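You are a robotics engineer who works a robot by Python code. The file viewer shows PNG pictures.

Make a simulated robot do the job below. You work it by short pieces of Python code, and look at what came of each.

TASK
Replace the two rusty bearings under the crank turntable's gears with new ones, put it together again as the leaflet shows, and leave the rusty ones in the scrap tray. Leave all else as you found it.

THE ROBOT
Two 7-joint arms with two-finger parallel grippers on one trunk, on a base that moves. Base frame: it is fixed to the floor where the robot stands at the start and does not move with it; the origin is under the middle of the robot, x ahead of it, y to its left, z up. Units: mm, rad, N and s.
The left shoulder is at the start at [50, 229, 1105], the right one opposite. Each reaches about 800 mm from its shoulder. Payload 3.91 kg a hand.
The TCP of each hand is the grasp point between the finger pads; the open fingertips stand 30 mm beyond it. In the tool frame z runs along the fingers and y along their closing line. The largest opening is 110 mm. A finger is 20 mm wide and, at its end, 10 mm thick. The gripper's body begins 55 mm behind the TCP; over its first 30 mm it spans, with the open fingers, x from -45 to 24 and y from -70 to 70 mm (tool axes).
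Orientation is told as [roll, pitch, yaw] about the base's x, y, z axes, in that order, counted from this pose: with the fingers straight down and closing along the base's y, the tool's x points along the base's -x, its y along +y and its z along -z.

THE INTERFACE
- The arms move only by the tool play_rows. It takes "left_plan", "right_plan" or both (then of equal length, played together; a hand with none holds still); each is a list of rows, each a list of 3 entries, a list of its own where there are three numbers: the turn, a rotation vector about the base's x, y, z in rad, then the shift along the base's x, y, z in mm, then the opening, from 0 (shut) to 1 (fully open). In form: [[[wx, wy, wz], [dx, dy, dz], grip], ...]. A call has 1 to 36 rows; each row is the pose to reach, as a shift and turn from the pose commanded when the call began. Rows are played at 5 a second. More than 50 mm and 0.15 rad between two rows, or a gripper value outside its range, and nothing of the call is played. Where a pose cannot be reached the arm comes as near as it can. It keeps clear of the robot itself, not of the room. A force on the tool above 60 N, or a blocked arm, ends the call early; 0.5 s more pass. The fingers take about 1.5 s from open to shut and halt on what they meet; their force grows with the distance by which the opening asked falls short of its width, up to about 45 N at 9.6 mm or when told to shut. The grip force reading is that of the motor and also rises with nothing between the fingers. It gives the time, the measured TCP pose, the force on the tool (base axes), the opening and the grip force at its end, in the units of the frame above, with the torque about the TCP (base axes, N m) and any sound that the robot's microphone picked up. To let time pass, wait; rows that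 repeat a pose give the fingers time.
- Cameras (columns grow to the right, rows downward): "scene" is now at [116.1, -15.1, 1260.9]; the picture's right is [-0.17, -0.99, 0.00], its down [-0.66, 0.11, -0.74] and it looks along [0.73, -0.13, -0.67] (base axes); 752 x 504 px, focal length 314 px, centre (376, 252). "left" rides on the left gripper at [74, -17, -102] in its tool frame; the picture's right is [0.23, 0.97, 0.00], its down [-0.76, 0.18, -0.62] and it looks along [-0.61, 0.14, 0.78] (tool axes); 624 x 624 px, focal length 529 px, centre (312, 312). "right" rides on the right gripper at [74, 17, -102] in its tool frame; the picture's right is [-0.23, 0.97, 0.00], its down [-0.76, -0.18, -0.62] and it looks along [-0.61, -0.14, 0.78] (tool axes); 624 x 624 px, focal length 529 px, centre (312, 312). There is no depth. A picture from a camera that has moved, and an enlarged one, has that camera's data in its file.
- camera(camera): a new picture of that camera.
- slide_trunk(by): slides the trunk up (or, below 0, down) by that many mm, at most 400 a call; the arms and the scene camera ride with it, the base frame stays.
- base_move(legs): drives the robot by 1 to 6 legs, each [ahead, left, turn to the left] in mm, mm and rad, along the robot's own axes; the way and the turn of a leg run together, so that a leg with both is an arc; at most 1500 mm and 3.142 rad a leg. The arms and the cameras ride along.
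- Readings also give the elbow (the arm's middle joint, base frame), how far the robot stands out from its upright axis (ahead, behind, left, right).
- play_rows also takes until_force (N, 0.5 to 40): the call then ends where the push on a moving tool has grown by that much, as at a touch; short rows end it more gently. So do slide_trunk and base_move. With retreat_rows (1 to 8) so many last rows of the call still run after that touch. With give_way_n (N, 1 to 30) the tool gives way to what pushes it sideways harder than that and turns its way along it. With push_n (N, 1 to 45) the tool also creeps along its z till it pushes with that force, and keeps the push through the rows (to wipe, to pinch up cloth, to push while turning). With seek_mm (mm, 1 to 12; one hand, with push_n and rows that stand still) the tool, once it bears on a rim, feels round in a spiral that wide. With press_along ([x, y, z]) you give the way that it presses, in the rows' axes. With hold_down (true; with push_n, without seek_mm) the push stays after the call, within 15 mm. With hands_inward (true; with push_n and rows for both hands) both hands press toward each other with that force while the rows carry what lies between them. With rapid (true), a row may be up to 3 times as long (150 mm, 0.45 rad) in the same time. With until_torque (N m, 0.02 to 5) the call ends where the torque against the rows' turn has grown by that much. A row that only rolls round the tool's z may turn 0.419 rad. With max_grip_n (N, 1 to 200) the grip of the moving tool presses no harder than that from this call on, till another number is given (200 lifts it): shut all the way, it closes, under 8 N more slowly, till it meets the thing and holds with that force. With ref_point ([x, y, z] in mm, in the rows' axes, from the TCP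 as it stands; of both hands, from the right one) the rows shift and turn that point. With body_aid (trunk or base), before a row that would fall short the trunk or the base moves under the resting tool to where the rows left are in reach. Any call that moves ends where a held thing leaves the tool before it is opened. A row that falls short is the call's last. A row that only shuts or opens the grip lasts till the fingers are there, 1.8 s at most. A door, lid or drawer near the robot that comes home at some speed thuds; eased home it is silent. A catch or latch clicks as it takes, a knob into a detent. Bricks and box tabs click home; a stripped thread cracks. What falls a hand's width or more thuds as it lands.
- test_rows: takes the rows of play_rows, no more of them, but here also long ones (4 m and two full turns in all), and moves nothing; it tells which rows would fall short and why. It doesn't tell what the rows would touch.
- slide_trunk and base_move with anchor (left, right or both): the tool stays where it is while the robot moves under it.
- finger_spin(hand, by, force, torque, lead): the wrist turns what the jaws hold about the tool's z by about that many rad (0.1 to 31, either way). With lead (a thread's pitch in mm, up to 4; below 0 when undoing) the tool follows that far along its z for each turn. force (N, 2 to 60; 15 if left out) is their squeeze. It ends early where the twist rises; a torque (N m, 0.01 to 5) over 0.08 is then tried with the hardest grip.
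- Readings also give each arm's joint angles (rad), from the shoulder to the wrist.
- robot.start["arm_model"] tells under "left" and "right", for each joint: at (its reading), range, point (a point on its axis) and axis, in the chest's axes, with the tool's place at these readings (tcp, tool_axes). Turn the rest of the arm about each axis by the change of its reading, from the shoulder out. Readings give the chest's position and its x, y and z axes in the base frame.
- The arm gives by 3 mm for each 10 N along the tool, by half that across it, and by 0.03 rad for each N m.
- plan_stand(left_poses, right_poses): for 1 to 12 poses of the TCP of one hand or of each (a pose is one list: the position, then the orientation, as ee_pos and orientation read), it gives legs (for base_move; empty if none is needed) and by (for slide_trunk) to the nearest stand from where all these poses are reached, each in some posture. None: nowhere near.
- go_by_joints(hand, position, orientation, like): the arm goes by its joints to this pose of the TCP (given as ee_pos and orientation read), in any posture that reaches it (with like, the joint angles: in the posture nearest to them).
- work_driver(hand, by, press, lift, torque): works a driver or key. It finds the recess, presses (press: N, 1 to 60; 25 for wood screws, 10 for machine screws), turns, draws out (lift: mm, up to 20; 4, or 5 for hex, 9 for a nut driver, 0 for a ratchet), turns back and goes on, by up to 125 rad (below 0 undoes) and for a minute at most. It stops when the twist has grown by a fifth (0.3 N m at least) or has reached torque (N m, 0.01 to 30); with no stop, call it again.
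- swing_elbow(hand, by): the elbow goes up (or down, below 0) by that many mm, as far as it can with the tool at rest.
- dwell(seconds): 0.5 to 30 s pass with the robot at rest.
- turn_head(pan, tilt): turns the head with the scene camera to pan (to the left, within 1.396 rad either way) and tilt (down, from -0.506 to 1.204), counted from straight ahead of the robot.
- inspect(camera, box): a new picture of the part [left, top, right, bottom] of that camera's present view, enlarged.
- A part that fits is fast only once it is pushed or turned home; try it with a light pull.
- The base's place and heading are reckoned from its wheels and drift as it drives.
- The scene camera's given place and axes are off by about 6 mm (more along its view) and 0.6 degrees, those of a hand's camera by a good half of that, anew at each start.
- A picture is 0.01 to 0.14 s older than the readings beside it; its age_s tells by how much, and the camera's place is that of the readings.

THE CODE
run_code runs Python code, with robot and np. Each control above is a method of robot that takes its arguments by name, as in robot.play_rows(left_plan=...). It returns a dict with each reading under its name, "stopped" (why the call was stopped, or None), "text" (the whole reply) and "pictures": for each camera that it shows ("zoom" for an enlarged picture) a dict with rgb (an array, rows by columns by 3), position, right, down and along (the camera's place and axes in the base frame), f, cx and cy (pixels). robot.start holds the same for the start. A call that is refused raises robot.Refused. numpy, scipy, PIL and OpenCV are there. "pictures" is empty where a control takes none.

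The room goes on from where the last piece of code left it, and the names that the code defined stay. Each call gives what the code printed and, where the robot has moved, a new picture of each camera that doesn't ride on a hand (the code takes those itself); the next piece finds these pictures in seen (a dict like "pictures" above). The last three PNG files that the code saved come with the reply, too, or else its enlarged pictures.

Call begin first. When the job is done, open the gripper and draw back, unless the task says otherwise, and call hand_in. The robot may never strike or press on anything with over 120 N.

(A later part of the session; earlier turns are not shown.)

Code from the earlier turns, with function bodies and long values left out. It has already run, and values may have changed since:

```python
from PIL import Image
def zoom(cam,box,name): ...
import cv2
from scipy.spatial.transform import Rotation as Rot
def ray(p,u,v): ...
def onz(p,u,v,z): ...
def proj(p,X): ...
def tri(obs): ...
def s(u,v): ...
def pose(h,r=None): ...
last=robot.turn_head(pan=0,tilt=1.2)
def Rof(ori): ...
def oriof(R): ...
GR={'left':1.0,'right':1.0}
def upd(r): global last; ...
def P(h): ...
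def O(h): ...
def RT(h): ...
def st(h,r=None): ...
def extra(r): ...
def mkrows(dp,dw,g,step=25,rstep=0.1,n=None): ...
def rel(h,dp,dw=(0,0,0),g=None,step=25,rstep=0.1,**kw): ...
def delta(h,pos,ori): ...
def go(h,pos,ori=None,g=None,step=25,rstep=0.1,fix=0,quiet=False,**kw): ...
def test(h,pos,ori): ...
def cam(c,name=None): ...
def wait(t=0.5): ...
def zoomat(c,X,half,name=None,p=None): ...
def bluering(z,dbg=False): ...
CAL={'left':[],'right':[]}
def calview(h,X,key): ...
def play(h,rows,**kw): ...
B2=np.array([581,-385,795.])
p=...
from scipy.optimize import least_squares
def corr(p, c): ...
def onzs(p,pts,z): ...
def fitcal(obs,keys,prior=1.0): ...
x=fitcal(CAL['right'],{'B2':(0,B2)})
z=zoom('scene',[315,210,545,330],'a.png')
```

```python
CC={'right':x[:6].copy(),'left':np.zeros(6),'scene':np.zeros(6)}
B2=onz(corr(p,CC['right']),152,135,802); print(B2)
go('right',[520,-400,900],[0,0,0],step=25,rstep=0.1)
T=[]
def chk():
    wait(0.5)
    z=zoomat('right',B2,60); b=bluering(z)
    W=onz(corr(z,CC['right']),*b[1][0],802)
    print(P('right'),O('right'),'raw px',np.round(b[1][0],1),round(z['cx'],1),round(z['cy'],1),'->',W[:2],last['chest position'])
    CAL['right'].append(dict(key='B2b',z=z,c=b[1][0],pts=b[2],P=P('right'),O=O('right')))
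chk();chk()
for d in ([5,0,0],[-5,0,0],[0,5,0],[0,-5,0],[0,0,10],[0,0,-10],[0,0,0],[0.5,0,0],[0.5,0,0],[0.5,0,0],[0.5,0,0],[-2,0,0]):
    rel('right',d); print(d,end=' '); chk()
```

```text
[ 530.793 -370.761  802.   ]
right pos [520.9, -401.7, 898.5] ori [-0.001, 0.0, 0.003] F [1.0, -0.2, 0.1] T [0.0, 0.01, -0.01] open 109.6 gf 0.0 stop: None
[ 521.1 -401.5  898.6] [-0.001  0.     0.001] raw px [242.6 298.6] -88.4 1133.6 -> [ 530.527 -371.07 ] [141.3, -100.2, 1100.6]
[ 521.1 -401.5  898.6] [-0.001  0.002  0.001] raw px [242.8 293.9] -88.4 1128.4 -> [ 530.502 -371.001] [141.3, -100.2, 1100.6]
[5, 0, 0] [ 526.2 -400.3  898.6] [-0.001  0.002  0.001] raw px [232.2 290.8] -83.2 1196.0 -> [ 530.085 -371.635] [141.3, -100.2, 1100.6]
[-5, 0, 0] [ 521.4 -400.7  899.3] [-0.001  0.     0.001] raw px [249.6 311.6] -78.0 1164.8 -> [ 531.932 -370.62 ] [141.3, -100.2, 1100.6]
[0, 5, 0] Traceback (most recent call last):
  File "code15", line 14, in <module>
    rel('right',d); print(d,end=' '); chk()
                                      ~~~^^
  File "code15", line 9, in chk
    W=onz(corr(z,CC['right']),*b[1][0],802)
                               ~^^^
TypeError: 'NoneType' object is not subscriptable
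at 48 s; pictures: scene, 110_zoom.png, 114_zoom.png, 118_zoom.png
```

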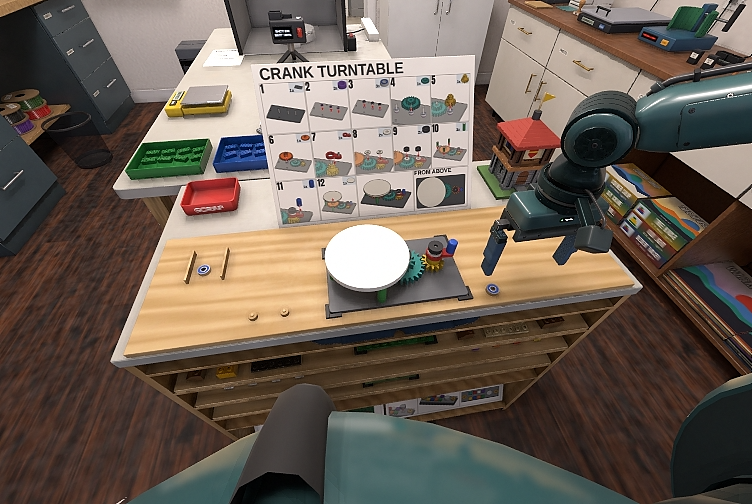

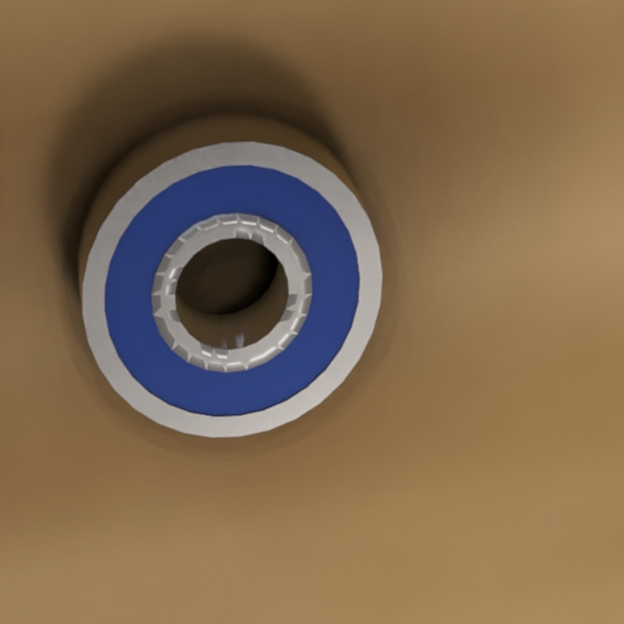

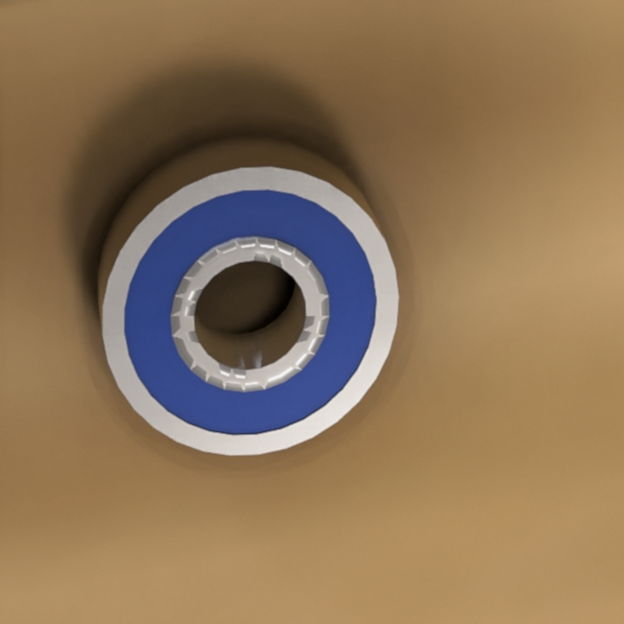

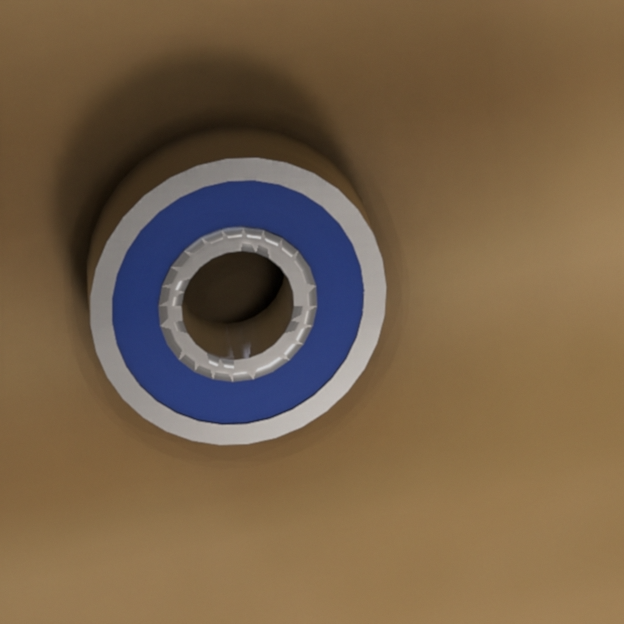

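```python
def bluering(z,dbg=False):
    im=cv2.GaussianBlur(z['rgb'].astype(np.float32),(0,0),1.2)
    b=(im[...,2]-im[...,0])/(im[...,2]+im[...,0]+20)
    m=(b>0.16).astype(np.uint8)
    cs,hi=cv2.findContours(m,cv2.RETR_CCOMP,cv2.CHAIN_APPROX_NONE)
    best=None
    for i,c in enumerate(cs):
        if hi[0][i][3]==-1 and hi[0][i][2]!=-1 and len(c)>80:
            e=cv2.fitEllipse(c); a=np.pi*e[1][0]*e[1][1]/4
            if abs(cv2.contourArea(c)/a-1)<0.03:
                if best is None or a>best[0]: best=(a,e,c[:,0,:].astype(float))
    return best
def chk():
    wait(0.5)
    z=zoomat('right',B2,60); b=bluering(z)
    c=np.array(b[1][0])
    W=onz(corr(z,CC['right']),*c,802)
    print(P('right'),O('right'),'n',np.round((c-[z['cx'],z['cy']])/z['f']*200,2),np.round(z['position'],1),z['along'],'->',W[:2])
    CAL['right'].append(dict(key='B2b',z=z,c=b[1][0],pts=b[2],P=P('right'),O=O('right')))
chk()
for d in ([0,-5,0],[0,5,0],[0,-5,0],[0,0,10],[0,0,-10],[0,0,0],[0,0,0],[0.5,0,0],[0.5,0,0],[0.5,0,0],[0.5,0,0],[-2,0,0],[0,0.5,0],[0,0.5,0],[0,0.5,0],[0,-1.5,0]):
    rel('right',d); print(d,end=' '); chk()
Image.new('RGB',(8,8)).save('a.png')
```

```text
[ 522.6 -397.1  897.9] [-0.001  0.     0.001] n [ 19.94 -60.52] [ 447.5 -378.3  999.9] [ 0.606 -0.141 -0.783] -> [ 530.824 -371.599]
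[0, -5, 0] [ 521.9 -401.1  897.7] [-0.001  0.     0.001] n [ 24.16 -61.24] [ 447.5 -381.7  997.5] [ 0.606 -0.141 -0.783] -> [ 530.08  -370.608]
[0, 5, 0] [ 520.8 -397.2  898.4] [-0.001  0.002  0.001] n [ 20.16 -60.08] [ 447.3 -378.4  999.1] [ 0.606 -0.143 -0.783] -> [ 530.929 -371.86 ]
[0, -5, 0] [ 520.2 -401.6  897.9] [-0.001  0.     0.001] n [ 24.4  -60.71] [ 446.6 -382.9  999. ] [ 0.607 -0.142 -0.782] -> [ 530.71  -372.016]
[0, 0, 10] [ 520.1 -401.4  908.1] [-0.001  0.002  0.001] n [ 23.07 -63.68] [ 445.6 -382.7 1009.3] [ 0.605 -0.143 -0.783] -> [ 529.915 -372.654]
[0, 0, -10] [ 520.3 -400.2  898.1] [-0.001  0.002  0.001] n [ 22.84 -59.95] [ 446.2 -380.1  998. ] [ 0.606 -0.141 -0.783] -> [ 530.179 -370.628]
[0, 0, 0] [ 520.4 -400.2  898.2] [-0.001  0.     0.001] n [ 22.83 -60.03] [ 446.2 -380.1  998. ] [ 0.606 -0.141 -0.783] -> [ 530.139 -370.605]
[0, 0, 0] [ 520.4 -400.2  898.1] [-0.001  0.002  0.001] n [ 22.83 -59.98] [ 446.2 -380.1  998. ] [ 0.606 -0.141 -0.783] -> [ 530.156 -370.603]
[0.5, 0, 0] [ 522.4 -400.8  897.9] [-0.001  0.002  0.001] n [ 23.36 -61.6 ] [ 447.8 -381.8  998.6] [ 0.606 -0.141 -0.783] -> [ 530.428 -371.567]
[0.5, 0, 0] [ 522.5 -400.7  898.9] [-0.001  0.     0.001] n [ 23.26 -62.01] [ 446.1 -382.8 1000.9] [ 0.607 -0.141 -0.782] -> [ 529.605 -372.389]
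[0.5, 0, 0] [ 522.5 -400.7  898.9] [-0.001  0.002  0.001] n [ 23.28 -61.95] [ 446.1 -382.9 1000.8] [ 0.607 -0.141 -0.782] -> [ 529.606 -372.476]
[0.5, 0, 0] [ 523.4 -401.9  901.4] [-0.001  0.002  0.001] n [ 23.78 -63.09] [ 448.8 -383.3 1000.5] [ 0.607 -0.141 -0.782] -> [ 530.848 -372.378]
[-2, 0, 0] [ 521.4 -401.3  899.8] [-0.001  0.     0.001] n [ 23.76 -61.23] [ 446.5 -382.2 1001.3] [ 0.606 -0.143 -0.782] -> [ 530.817 -371.817]
[0, 0.5, 0] [ 521.3 -401.3  899.7] [-0.001  0.002  0.001] n [ 23.76 -61.15] [ 446.5 -382.2 1001.2] [ 0.606 -0.142 -0.782] -> [ 530.828 -371.817]
[0, 0.5, 0] [ 520.5 -401.6  899.7] [-0.001  0.002  0.001] n [ 23.28 -60.81] [ 446.6 -381.   998.8] [ 0.607 -0.142 -0.782] -> [ 530.509 -371.128]
[0, 0.5, 0] [ 521.3 -399.8  899.1] [-0.001  0.002  0.001] n [ 22.2  -61.17] [ 446.9 -380.5 1000.8] [ 0.606 -0.142 -0.783] -> [ 530.524 -371.685]
[0, -1.5, 0] [ 521.3 -401.   900.2] [-0.001  0.002  0.001] n [ 23.72 -61.13] [ 445.9 -382.7 1001.2] [ 0.605 -0.143 -0.783] -> [ 529.83  -372.532]
at 64 s; pictures: scene, a.png
```

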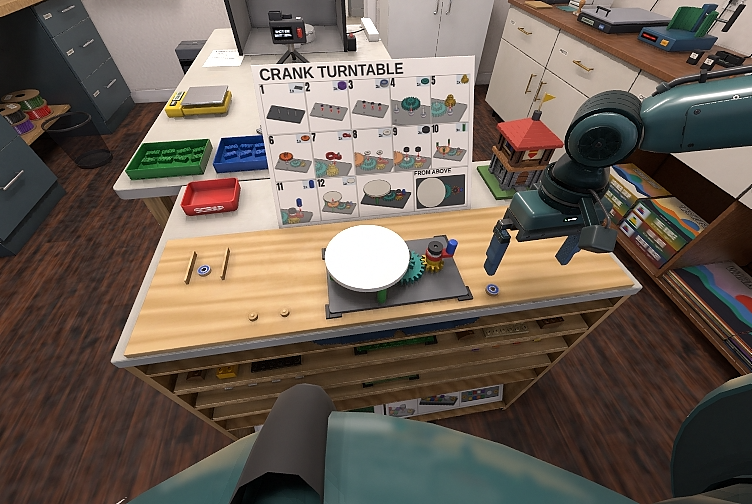

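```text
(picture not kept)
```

```python
def camc(c,name=None):
    p=cam(c,name); return corr(p,CC[c])
def zoomc(c,X,half,name=None):
    p=camc(c); return corr(zoomat(c,X,half,name,p),CC[c])
go('right',[520,-400,950],[0,0,0],quiet=True)
go('right',[540,-250,950],[0,0,0]); wait()
V1=camc('right','a.png')
Z1=zoomc('right',[585,-270,840],90,'b.png')
```

```text
right pos [541.9, -247.7, 949.2] ori [0.004, 0.0, -0.002] F [0.1, -0.4, -0.3] T [0.05, 0.0, 0.01] open 109.6 gf 0.0 stop: None
at 68 s; pictures: scene, a.png, b.png
```

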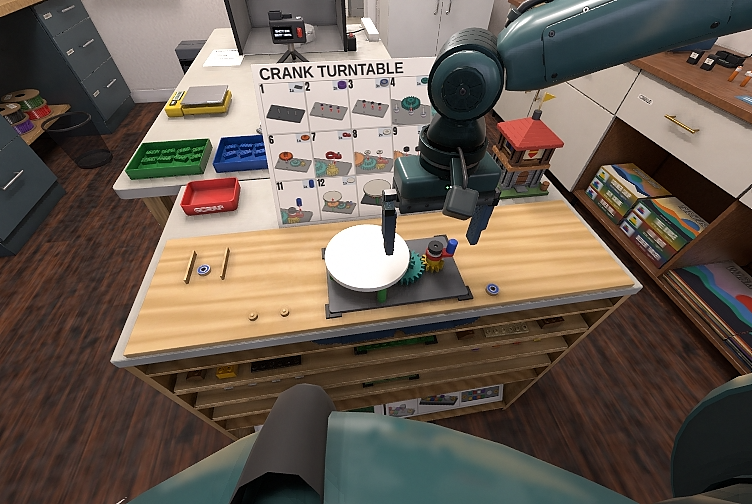

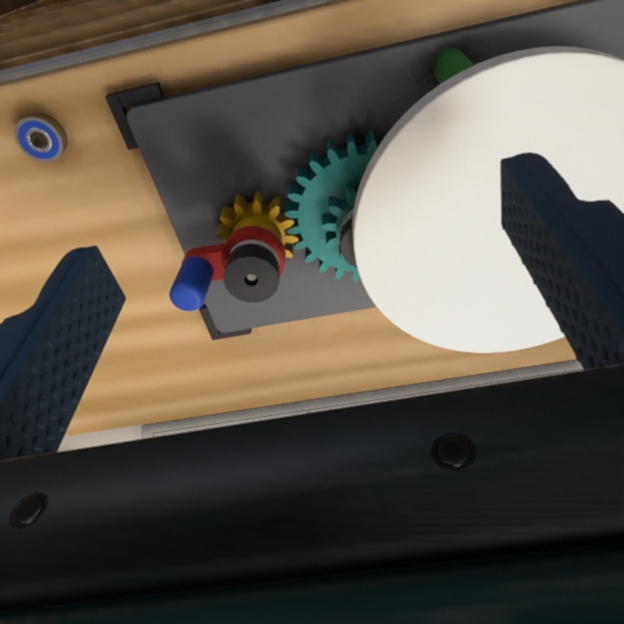

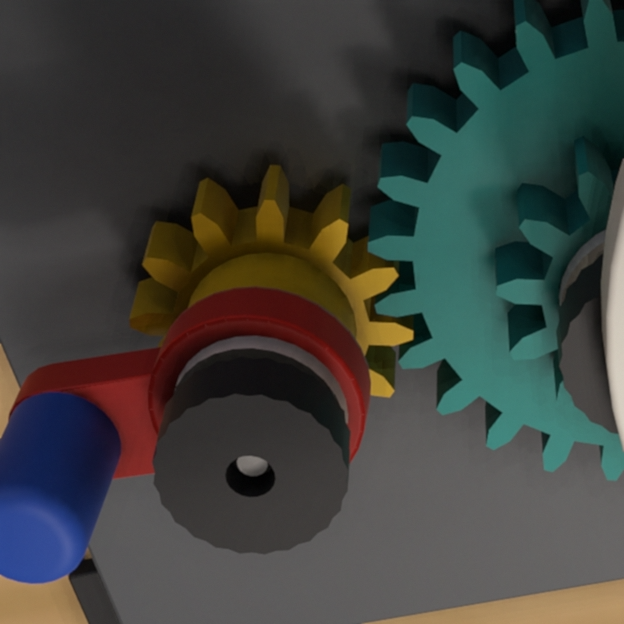

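```python
go('right',[480,-430,950],[0,0,0.9],quiet=True)
test('right',[460,-430,900],[0,-1.1,0.9]); test('right',[460,-430,845],[0,-1.1,0.9])
```

```text
every row is in reach
every row is in reach
at 70 s; pictures: scene
```

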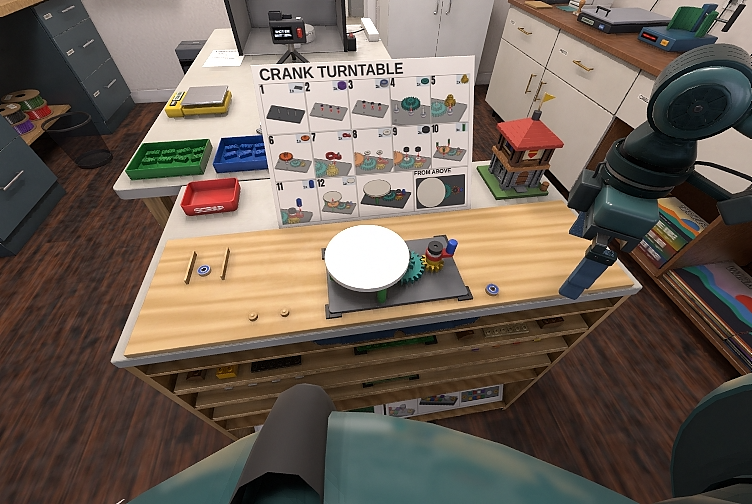

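```python
go('right',[460,-430,910],[0,-1.15,0.9],step=20,rstep=0.08)
go('right',[460,-430,860],[0,-1.15,0.9],step=10); wait()
V2=camc('right','a.png'); print(V2['position'])
Z2=zoomc('right',[585,-240,825],100,'b.png')
```

```text
right pos [458.3, -429.8, 909.9] ori [0.008, -1.148, 0.889] F [-0.1, -0.4, -0.2] T [0.0, 0.02, 0.0] open 109.6 gf 0.0 stop: None
right pos [462.3, -432.4, 859.3] ori [0.007, -1.15, 0.889] F [0.7, 0.3, -0.3] T [0.0, 0.0, -0.01] open 109.6 gf 0.1 stop: None
[ 365.617 -511.736  835.124]
at 75 s; pictures: scene, a.png, b.png
```

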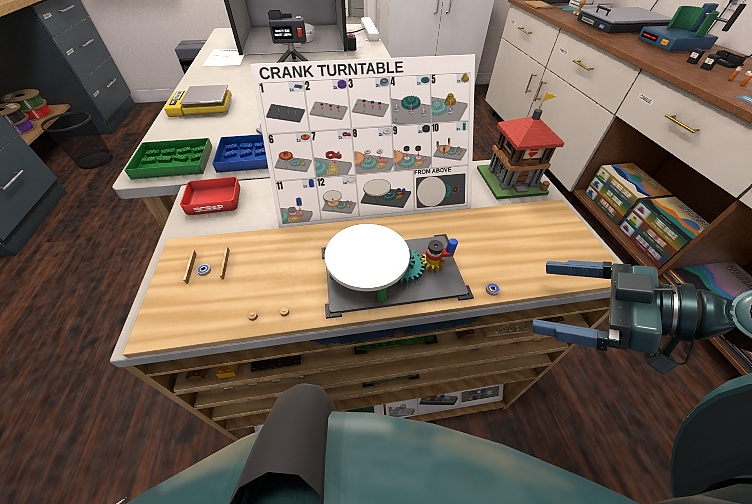

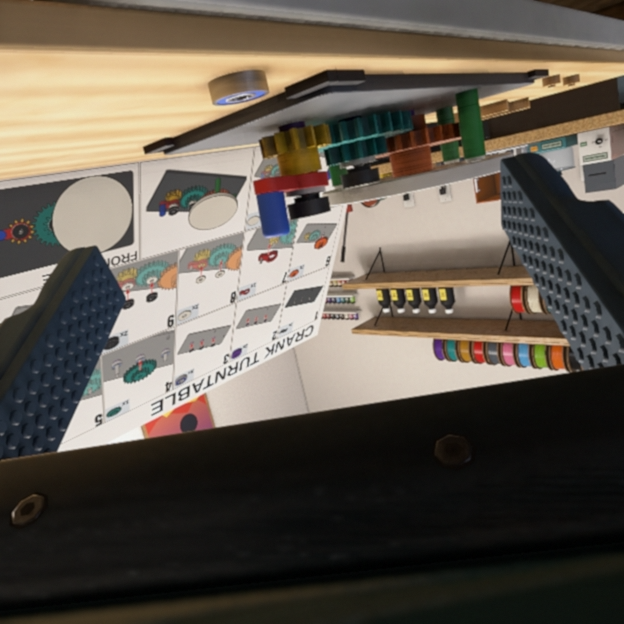

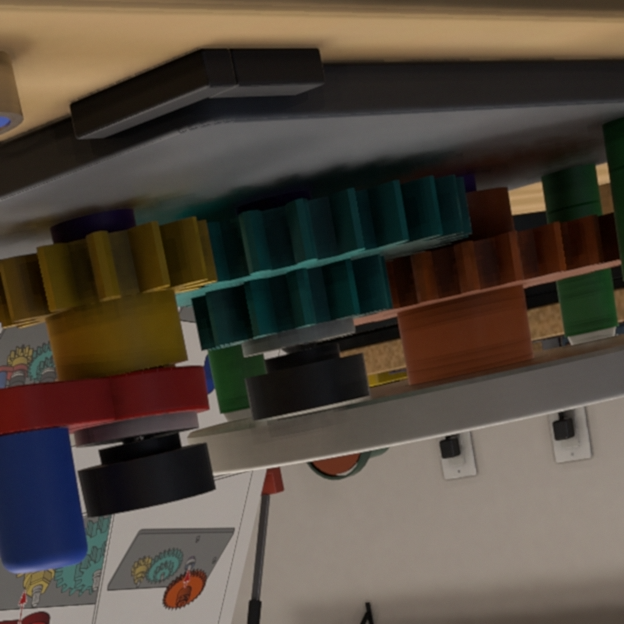

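```python
X,e=tri([(Z1,251,476),(Z2,148,503)]); print('nutY top',X,e)
def hgt(p,u,v,c,r=0):
    # height of ray where it passes r in front of the axis c
    o,d=ray(p,u,v); n=np.linalg.norm(d[:2]); t=((np.array(c[:2])-o[:2])@d[:2]/n-r)/n
    return (o+d*t)[2]
def upright(p,X,name,half=40,scale=12,horiz=False):
    # resample picture as seen by an upright camera looking at X
    o=np.array(p['position']); a=np.array(X,float)-o; D=np.linalg.norm(a); a/=D
    r=np.cross(a,[0,0,1.]); r/=np.linalg.norm(r); d=np.cross(a,r)
    n=int(2*half*scale); g=(np.arange(n)-n/2)/scale
    U,V=np.meshgrid(g,g); W=np.array(X)+U[...,None]*r+V[...,None]*d
    uv=proj(p,W).astype(np.float32)
    im=cv2.remap(p['rgb'],uv[...,0]-0.5,uv[...,1]-0.5,cv2.INTER_CUBIC)
    q=dict(rgb=im,position=o,right=r,down=d,along=a,f=D*scale,cx=n/2,cy=n/2)
    if name: Image.fromarray(im).save(name)
    return q
def bright(im,g=0.65): return (255*(im/255.)**g).astype(np.uint8)
def ruler(q,c,z0,z1,name,step=5):
    im=bright(q['rgb']).copy()
    for z in np.arange(z0,z1+1,1):
        u,v=proj(q,[c[0],c[1],z]); L=14 if z%step==0 else 5
        cv2.line(im,(int(u-L),int(round(v))),(int(u+L),int(round(v))),(255,0,255),1)
        if z%step==0: cv2.putText(im,str(int(z)),(int(u+16),int(v+4)),0,0.45,(255,0,255),1)
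    Image.fromarray(im).save(name)
Zy=zoomc('right',[X[0],X[1],828],62)
q=upright(Zy,[X[0],X[1],828],None,half=40,scale=11); ruler(q,X,795,865,'a.png')
T0=np.array([X[0]+1,X[1]+54,0])
Zt=zoomc('right',[T0[0],T0[1],828],62)
q=upright(Zt,[T0[0],T0[1],828],None,half=40,scale=11); ruler(q,T0,795,865,'b.png')
T1=np.array([X[0]+2,X[1]+126,0])
Zo=zoomc('right',[T1[0],T1[1],828],62)
q=upright(Zo,[T1[0],T1[1],828],None,half=45,scale=10); ruler(q,T1,795,865,'c.png')
```

```text
nutY top [ 599.704 -282.373  853.59 ] [0.2105006858775951, 0.21050068587759416]
at 75 s; pictures: a.png, b.png, c.png
```

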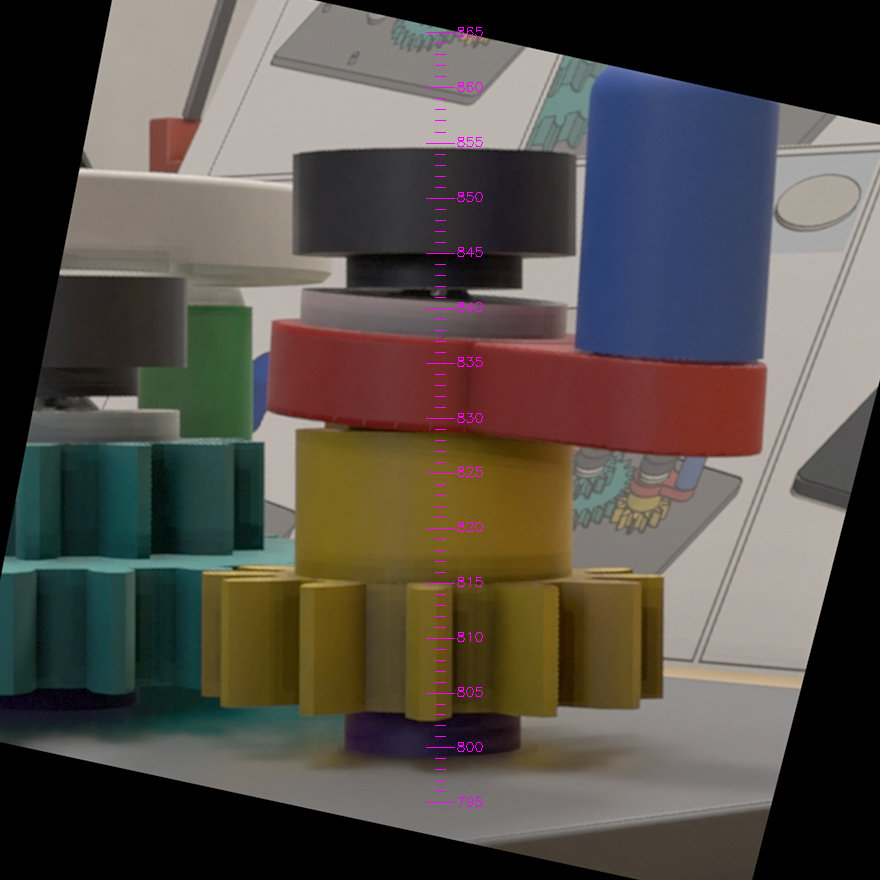

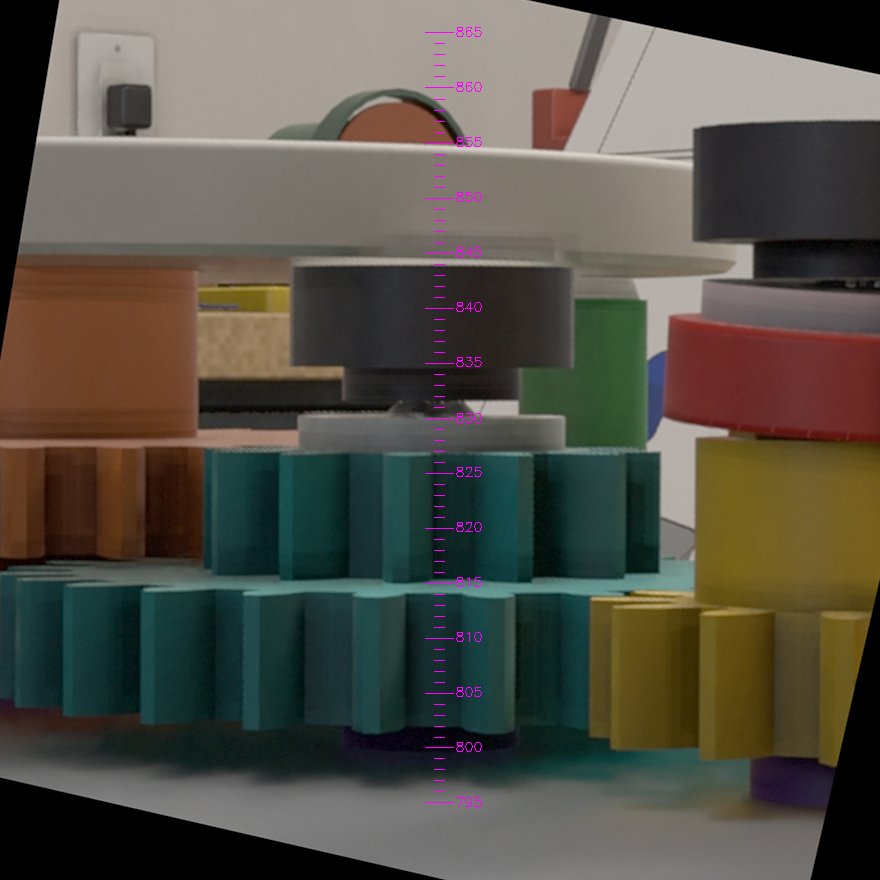

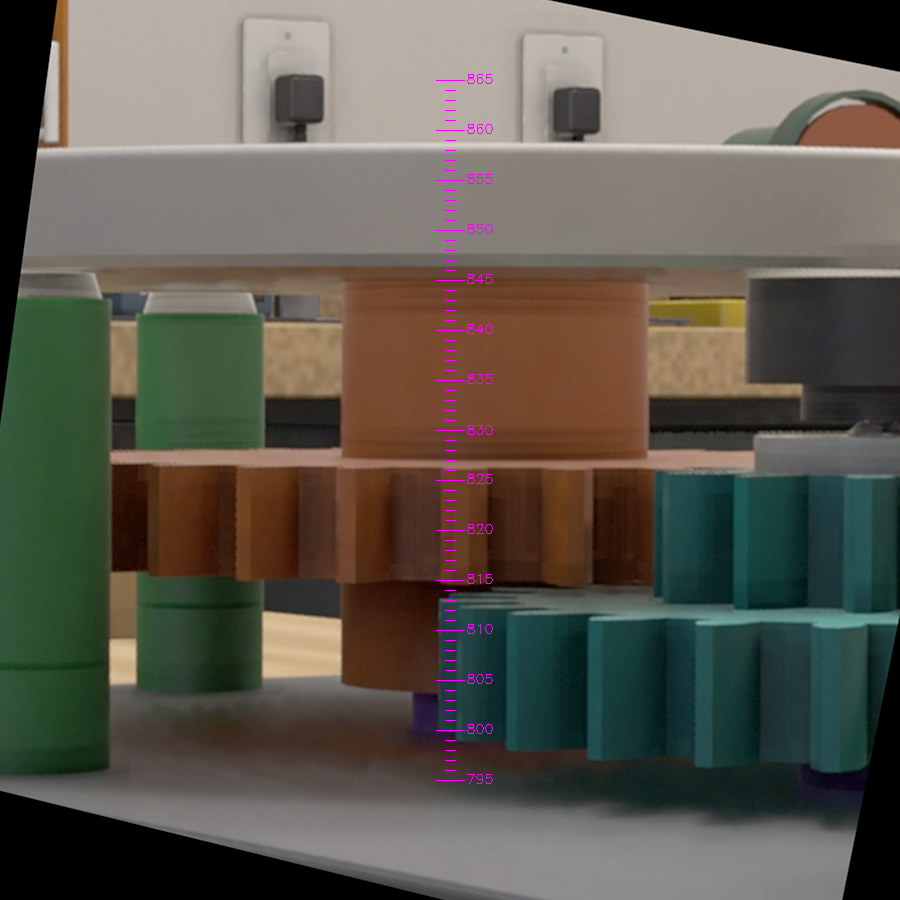

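```python
go('right',[460,-430,940],[0,-1.15,0.9],step=20,quiet=True)
go('right',[520,-380,950],[0,0,0.9],step=20,rstep=0.08,quiet=True)
VIEWS=[]
for pos,yaw in [([560,-310,930],0.9),([600,-310,930],1.57),([630,-300,935],2.3),([560,-290,930],0),([580,-260,935],-0.9),([600,-250,935],-1.57)]:
    go('right',pos,[0,0,yaw],step=25,rstep=0.12,quiet=True); wait()
    p=cam('right'); z=zoomat('right',[599.7,-282.4,850],60,p=p)
    VIEWS.append((p,z)); print(P('right'),O('right'),last['stopped'])
def sheet(ims,name,cols=3,sz=None):
    ims=[cv2.resize(i,(sz,int(sz*i.shape[0]/i.shape[1])),interpolation=cv2.INTER_AREA) if sz else i for i in ims]
    h=max(i.shape[0] for i in ims);w=max(i.shape[1] for i in ims)
    rows=(len(ims)+cols-1)//cols; S=np.zeros((rows*h,cols*w,3),np.uint8)
    for k,i in enumerate(ims): S[k//cols*h:k//cols*h+i.shape[0],k%cols*w:k%cols*w+i.shape[1]]=i
    Image.fromarray(S).save(name)
sheet([v[0]['rgb'] for v in VIEWS],'a.png',sz=480); sheet([bright(v[1]['rgb']) for v in VIEWS],'b.png',sz=480)
```

```text
[ 558.5 -310.   931.5] [ 0.002 -0.001  0.897] None
[ 601.3 -310.1  928.6] [ 0.    -0.001  1.575] None
[ 630.1 -299.8  936.7] [-0.003  0.     2.301] None
[ 559.6 -289.9  928.3] [-0.002 -0.002  0.   ] None
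[ 580.2 -260.8  934.8] [ 0.006  0.    -0.901] None
[ 600.1 -248.6  934.6] [-0.001  0.    -1.57 ] None
at 96 s; pictures: scene, a.png, b.png
```

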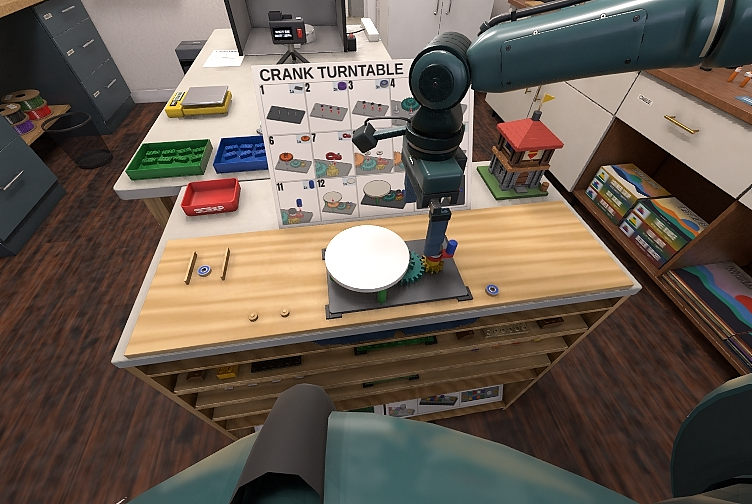

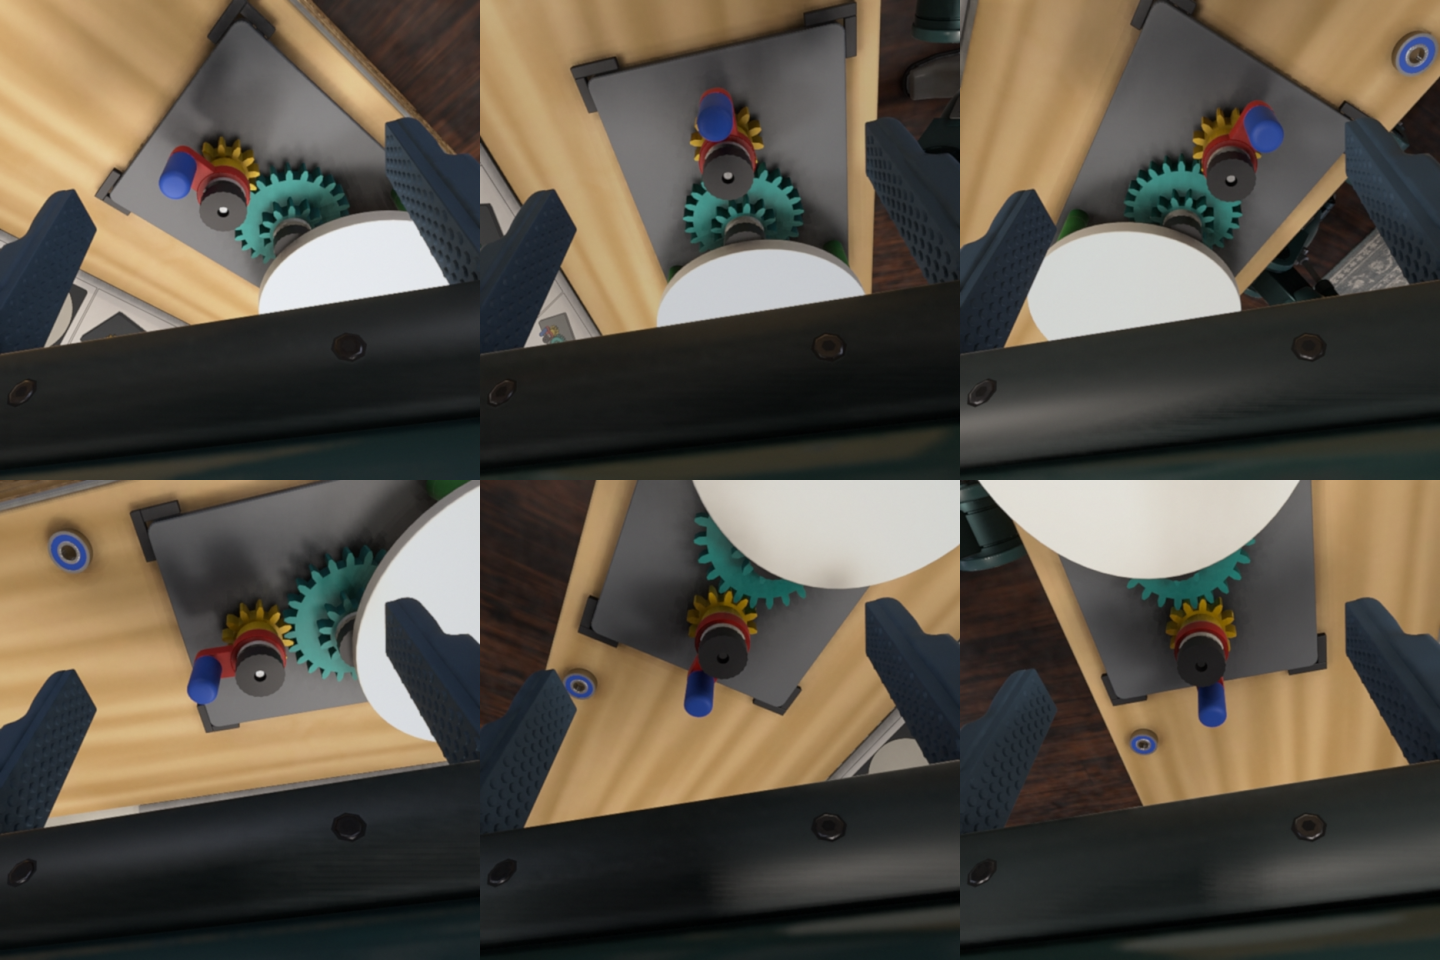

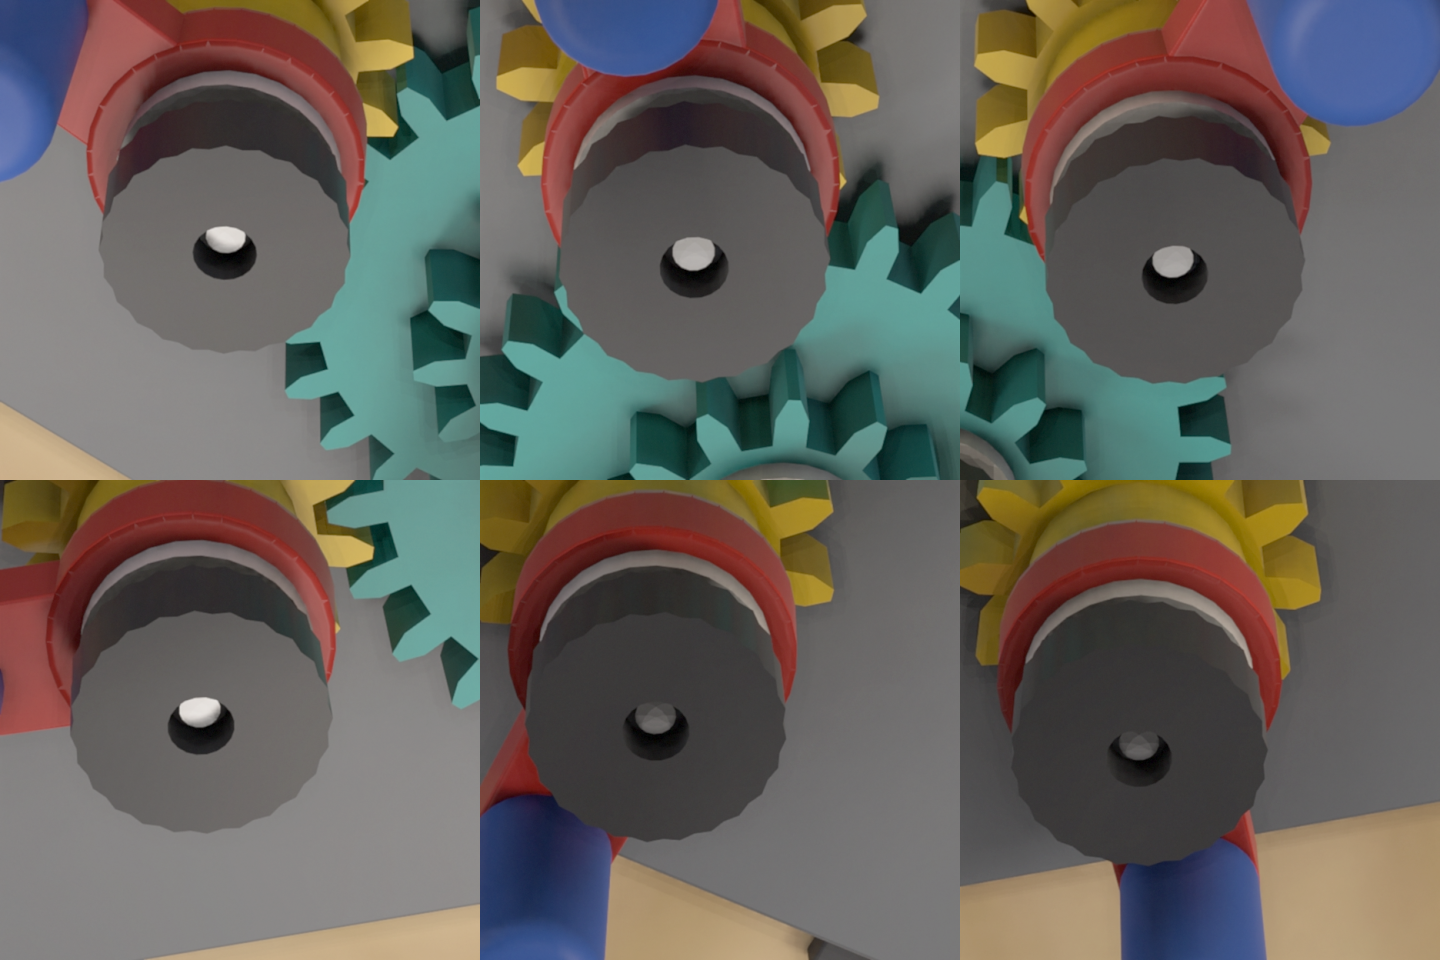

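```python
OB=[] # (picture, key, u, v)
for o in CAL['right'][:9]: OB.append((o['z'],'B2',*o['c']))
for o in CAL['right'][9::3]: OB.append((o['z'],'B2b',*o['c']))
hc=[(224.5,252),(214,267),(215,274.5),(201,245.5),(176.5,251),(179.5,278.5)]
for (p,z),c in zip(VIEWS,hc):
    OB.append((z,'N',c[0]*1.3,c[1]*1.3))
    u,v=proj(corr(p,CC['right']),[530.5,-371.3,802])
    if 25<u<600 and 25<v<600:
        u0,v0=int(u-28),int(v-28)
        if u0>=0 and v0>=0:
            sub=dict(rgb=cv2.resize(p['rgb'][v0:v0+56,u0:u0+56],None,fx=6,fy=6,interpolation=cv2.INTER_CUBIC))
            b=bluering(sub)
            if b: OB.append((p,'B2b',u0+(b[1][0][0]+.5)/6,v0+(b[1][0][1]+.5)/6)); print('bearing seen',OB[-1][2:],u,v)
def ba(OB,init,same=(),sig=0.7):
    keys=list(init); 
    ids={}
    for o in OB: ids.setdefault(tuple(np.round(o[0]['position'],0)),len(ids))
    nv=len(ids)
    def res(x,ret=False):
        out=[];e2=[]
        for p,k,u,v in OB:
            i=ids[tuple(np.round(p['position'],0))]
            q=corr(p,x[:6]); X=x[6+3*keys.index(k):9+3*keys.index(k)]
            n=x[6+3*len(keys)+3*i:9+3*len(keys)+3*i]
            q['position']=q['position']+n
            D=(X-q['position'])@q['along']
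            e=(proj(q,X)-[u,v])*D/q['f']; out.append(e/0.15)
        out+= [x[:3]/0.004,x[3:6]/3,x[6+3*len(keys):]/sig]
        for a,b,dz in same: out.append([(x[8+3*keys.index(a)]-x[8+3*keys.index(b)]-dz)/0.2])
        return np.concatenate(out)
    x0=np.r_[np.zeros(6),np.concatenate([init[k] for k in keys]),np.zeros(3*nv)]
    s=least_squares(res,x0,x_scale=np.r_[[.001]*3,np.ones(len(x0)-3)])
    sd=np.sqrt(np.diag(np.linalg.inv(s.jac.T@s.jac)))
    print('cam',np.round(s.x[:6],4),'sd',np.round(sd[:6],4),'chi2',2*s.cost,'dof',len(s.fun)-len(s.x))
    for i,k in enumerate(keys): print(k,s.x[6+3*i:9+3*i],sd[6+3*i:9+3*i])
    print('view noise rms',np.sqrt((s.x[6+3*len(keys):]**2).mean()))
    return s.x[:6],{k:s.x[6+3*i:9+3*i] for i,k in enumerate(keys)}
c,pts=ba(OB,{'B2':[580.5,-386.7,802],'B2b':[530.5,-371,802],'N':[599.7,-282.4,854]},same=[('B2','B2b',0)])
CC['right']=c
def topview(p,z,c,half,scale=None,name=None,grid=10,gam=0.75):
    # map of plane z seen from above: +x up, +y left
    scale=scale or 400/half
    n=int(2*half*scale); g=(np.arange(n)+.5-n/2)/scale
    U,V=np.meshgrid(g,g); W=np.stack([c[0]-V,c[1]-U,np.full_like(U,z)],-1)
    uv=proj(p,W).astype(np.float32)
    im=bright(cv2.remap(p['rgb'],uv[...,0]-.5,uv[...,1]-.5,cv2.INTER_CUBIC),gam).copy()
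    if grid:
        for x_ in np.arange(np.ceil((c[0]-half)/grid)*grid,c[0]+half,grid):
            for y_ in np.arange(np.ceil((c[1]-half)/grid)*grid,c[1]+half,grid):
                u=int((c[1]-y_)*scale+n/2);v=int((c[0]-x_)*scale+n/2)
                cv2.drawMarker(im,(u,v),(255,0,255),0,5,1)
            cv2.putText(im,str(int(x_)),(0,v+4),0,0.38,(255,0,255),1)
        for y_ in np.arange(np.ceil((c[1]-half)/grid)*grid,c[1]+half,grid):
            cv2.putText(im,str(int(y_)),(int((c[1]-y_)*scale+n/2)-14,10),0,0.33,(255,0,255),1)
    if name: Image.fromarray(im).save(name)
    return im
go('right',[560,-170,990],[0,0,0],step=25,rstep=0.12); wait()
V3=camc('right','b.png'); topview(V3,856,[600,-170],130,name='a.png',grid=20);
```

```text
bearing seen (594.2011184692383, 71.56188710530598) 594.662496837164 72.12213692171184
bearing seen (89.34351094563802, 94.18458048502605) 90.55604367837793 93.26673072719475
bearing seen (128.5249989827474, 268.4760564168294) 130.99243628544417 266.8094170784054
bearing seen (238.4042536417643, 344.1934305826823) 238.08996891014723 339.94239658316866
cam [0.001 0.001 0.003 4.171 0.631 0.329] sd [0.002 0.002 0.002 0.485 1.402 1.556] chi2 35.81107253931355 dof 44
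B2 [ 580.646 -386.951  800.826] [0.294 0.293 2.183]
B2b [ 530.588 -371.839  800.878] [0.327 0.315 2.177]
N [ 597.503 -281.867  855.268] [0.287 0.31  2.135]
view noise rms 0.48505094938192195
right pos [583.6, -222.8, 956.6] ori [0.006, 0.003, -1.006] F [-0.6, -0.2, 1.0] T [0.0, 0.04, -0.02] open 109.6 gf 0.0 stop: None
at 98 s; pictures: scene, b.png, a.png
```

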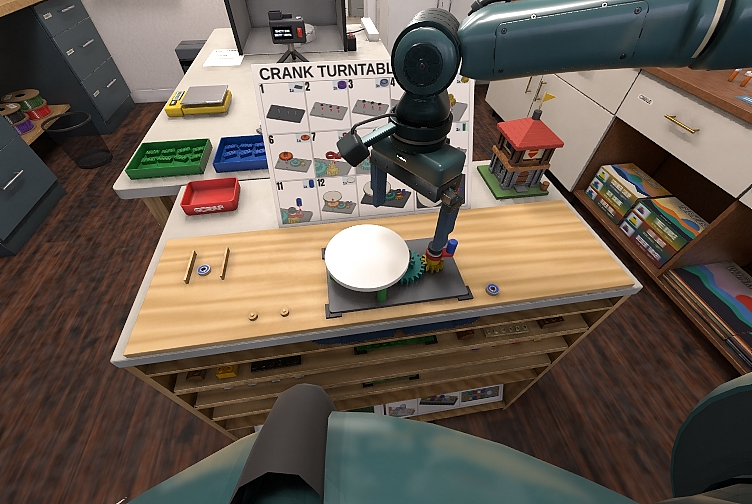

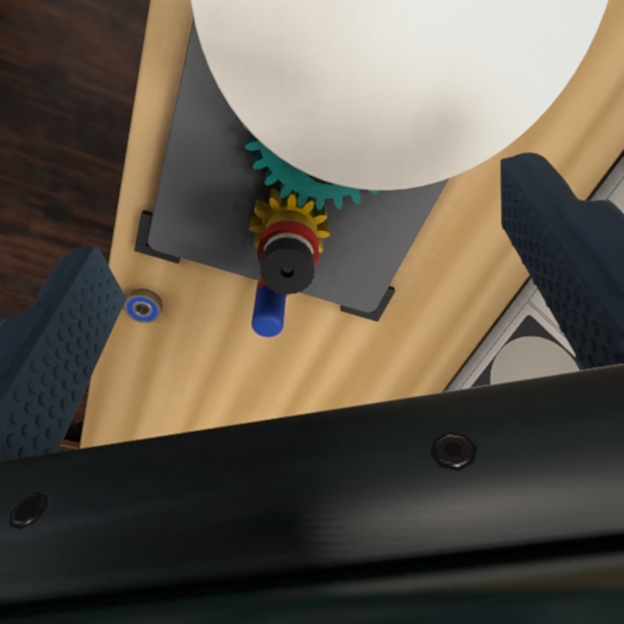

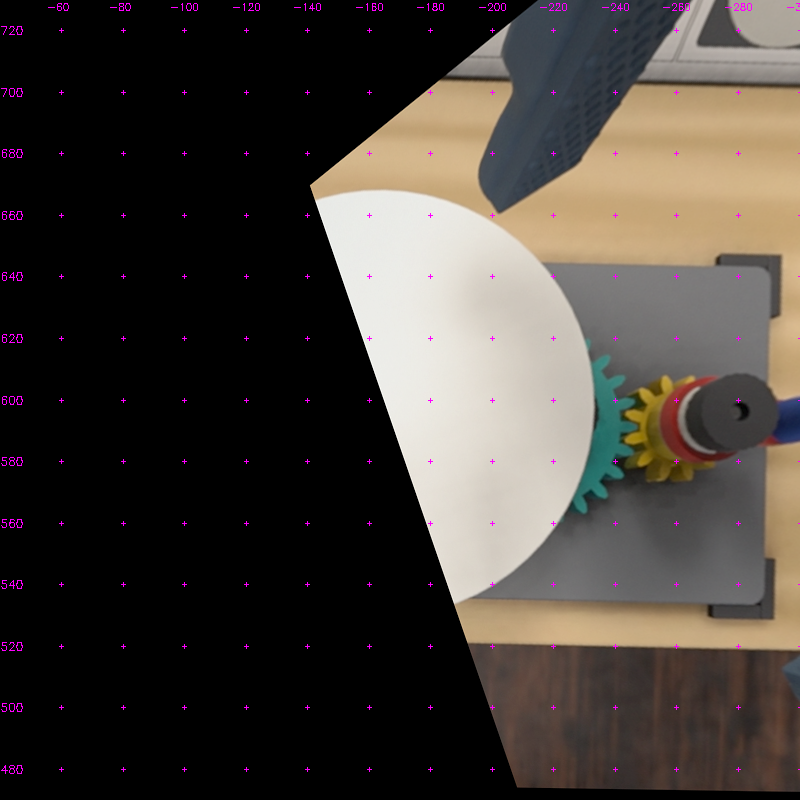

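```python
def extra(r):
    for l in r['text'].split('\n'):
        k=l.split(':')[0]
        if k.startswith(('left_','right_')) and not 'mean' in k: continue
        if 'joints allow' in k: continue
        if k in('time','trunk travel left (down, up)','robot x, y, heading','stands out','chest position','chest axes','head pan, tilt'): continue
        print('   >',l)
def play(h,rows,**kw):
    r=upd(robot.play_rows(**{h+'_plan':rows},**kw)); GR[h]=rows[-1][2]
    extra(r)
    return r
print(last['text'])
test('right',[560,-170,990],[0,0,0]); test('right',[560,-200,950],[0,0,0])
```

```text
time: 98.0
left_ee_pos: [370.7, 278.2, 1031.5]
left_orientation: [0.001, -0.003, 0.001]
left_ft_force: [0.2, -0.3, 0.2]
left_mean force: [-0.12, -0.18, 0.17]
left_wrist_torque: [0.0, -0.02, 0.03]
left_opening: 109.7
left_grasp_force: 0.0
left_joint angles: [1.847, 1.765, -1.283, 2.384, -1.18, 1.984, -2.447]
left_elbow: [149.8, 437.1, 1094.6]
right_ee_pos: [583.8, -222.6, 956.3]
right_orientation: [0.005, 0.006, -1.006]
right_ft_force: [0.2, 0.0, 0.2]
right_mean force: [0.11, -0.07, -0.35]
right_wrist_torque: [-0.01, 0.02, 0.02]
right_opening: 109.6
right_grasp_force: 0.0
right_joint angles: [-1.152, 2.559, 1.192, 1.813, 1.883, -1.354, 2.14]
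right_elbow: [440.0, -481.8, 1200.5]
trunk travel left (down, up): [-321.0, 182.0]
robot x, y, heading: [142.0, -96.9, -0.001]
stands out: [507.0, 295.0, 601.0, 451.0]
chest position: [142.5, -99.4, 1099.8]
chest axes: [[1.0, 0.001, 0.0], [-0.001, 1.0, 0.0], [0.0, 0.0, 1.0]]
head pan, tilt: [-0.169, 0.85]
right hand would fall short: row 2, 3, 4, 5, 6, 7, 8, 9, 10, 11, 12 (row 2: joint 1, 2 at its end (1 is at the shoulder); short by 7.0 mm and 0.087 rad; another posture of the arm reaches the last pose; with body_aid the robot looks for a place from which the rows are in reach)
right hand would fall short: row 3, 4, 5, 6, 7, 8, 9, 10, 11, 12 (row 3: joint 1, 2 at its end (1 is at the shoulder); short by 3.0 mm and 0.035 rad; another posture of the arm reaches the last pose; with body_aid the robot looks for a place from which the rows are in reach)
at 98 s; pictures: scene
```

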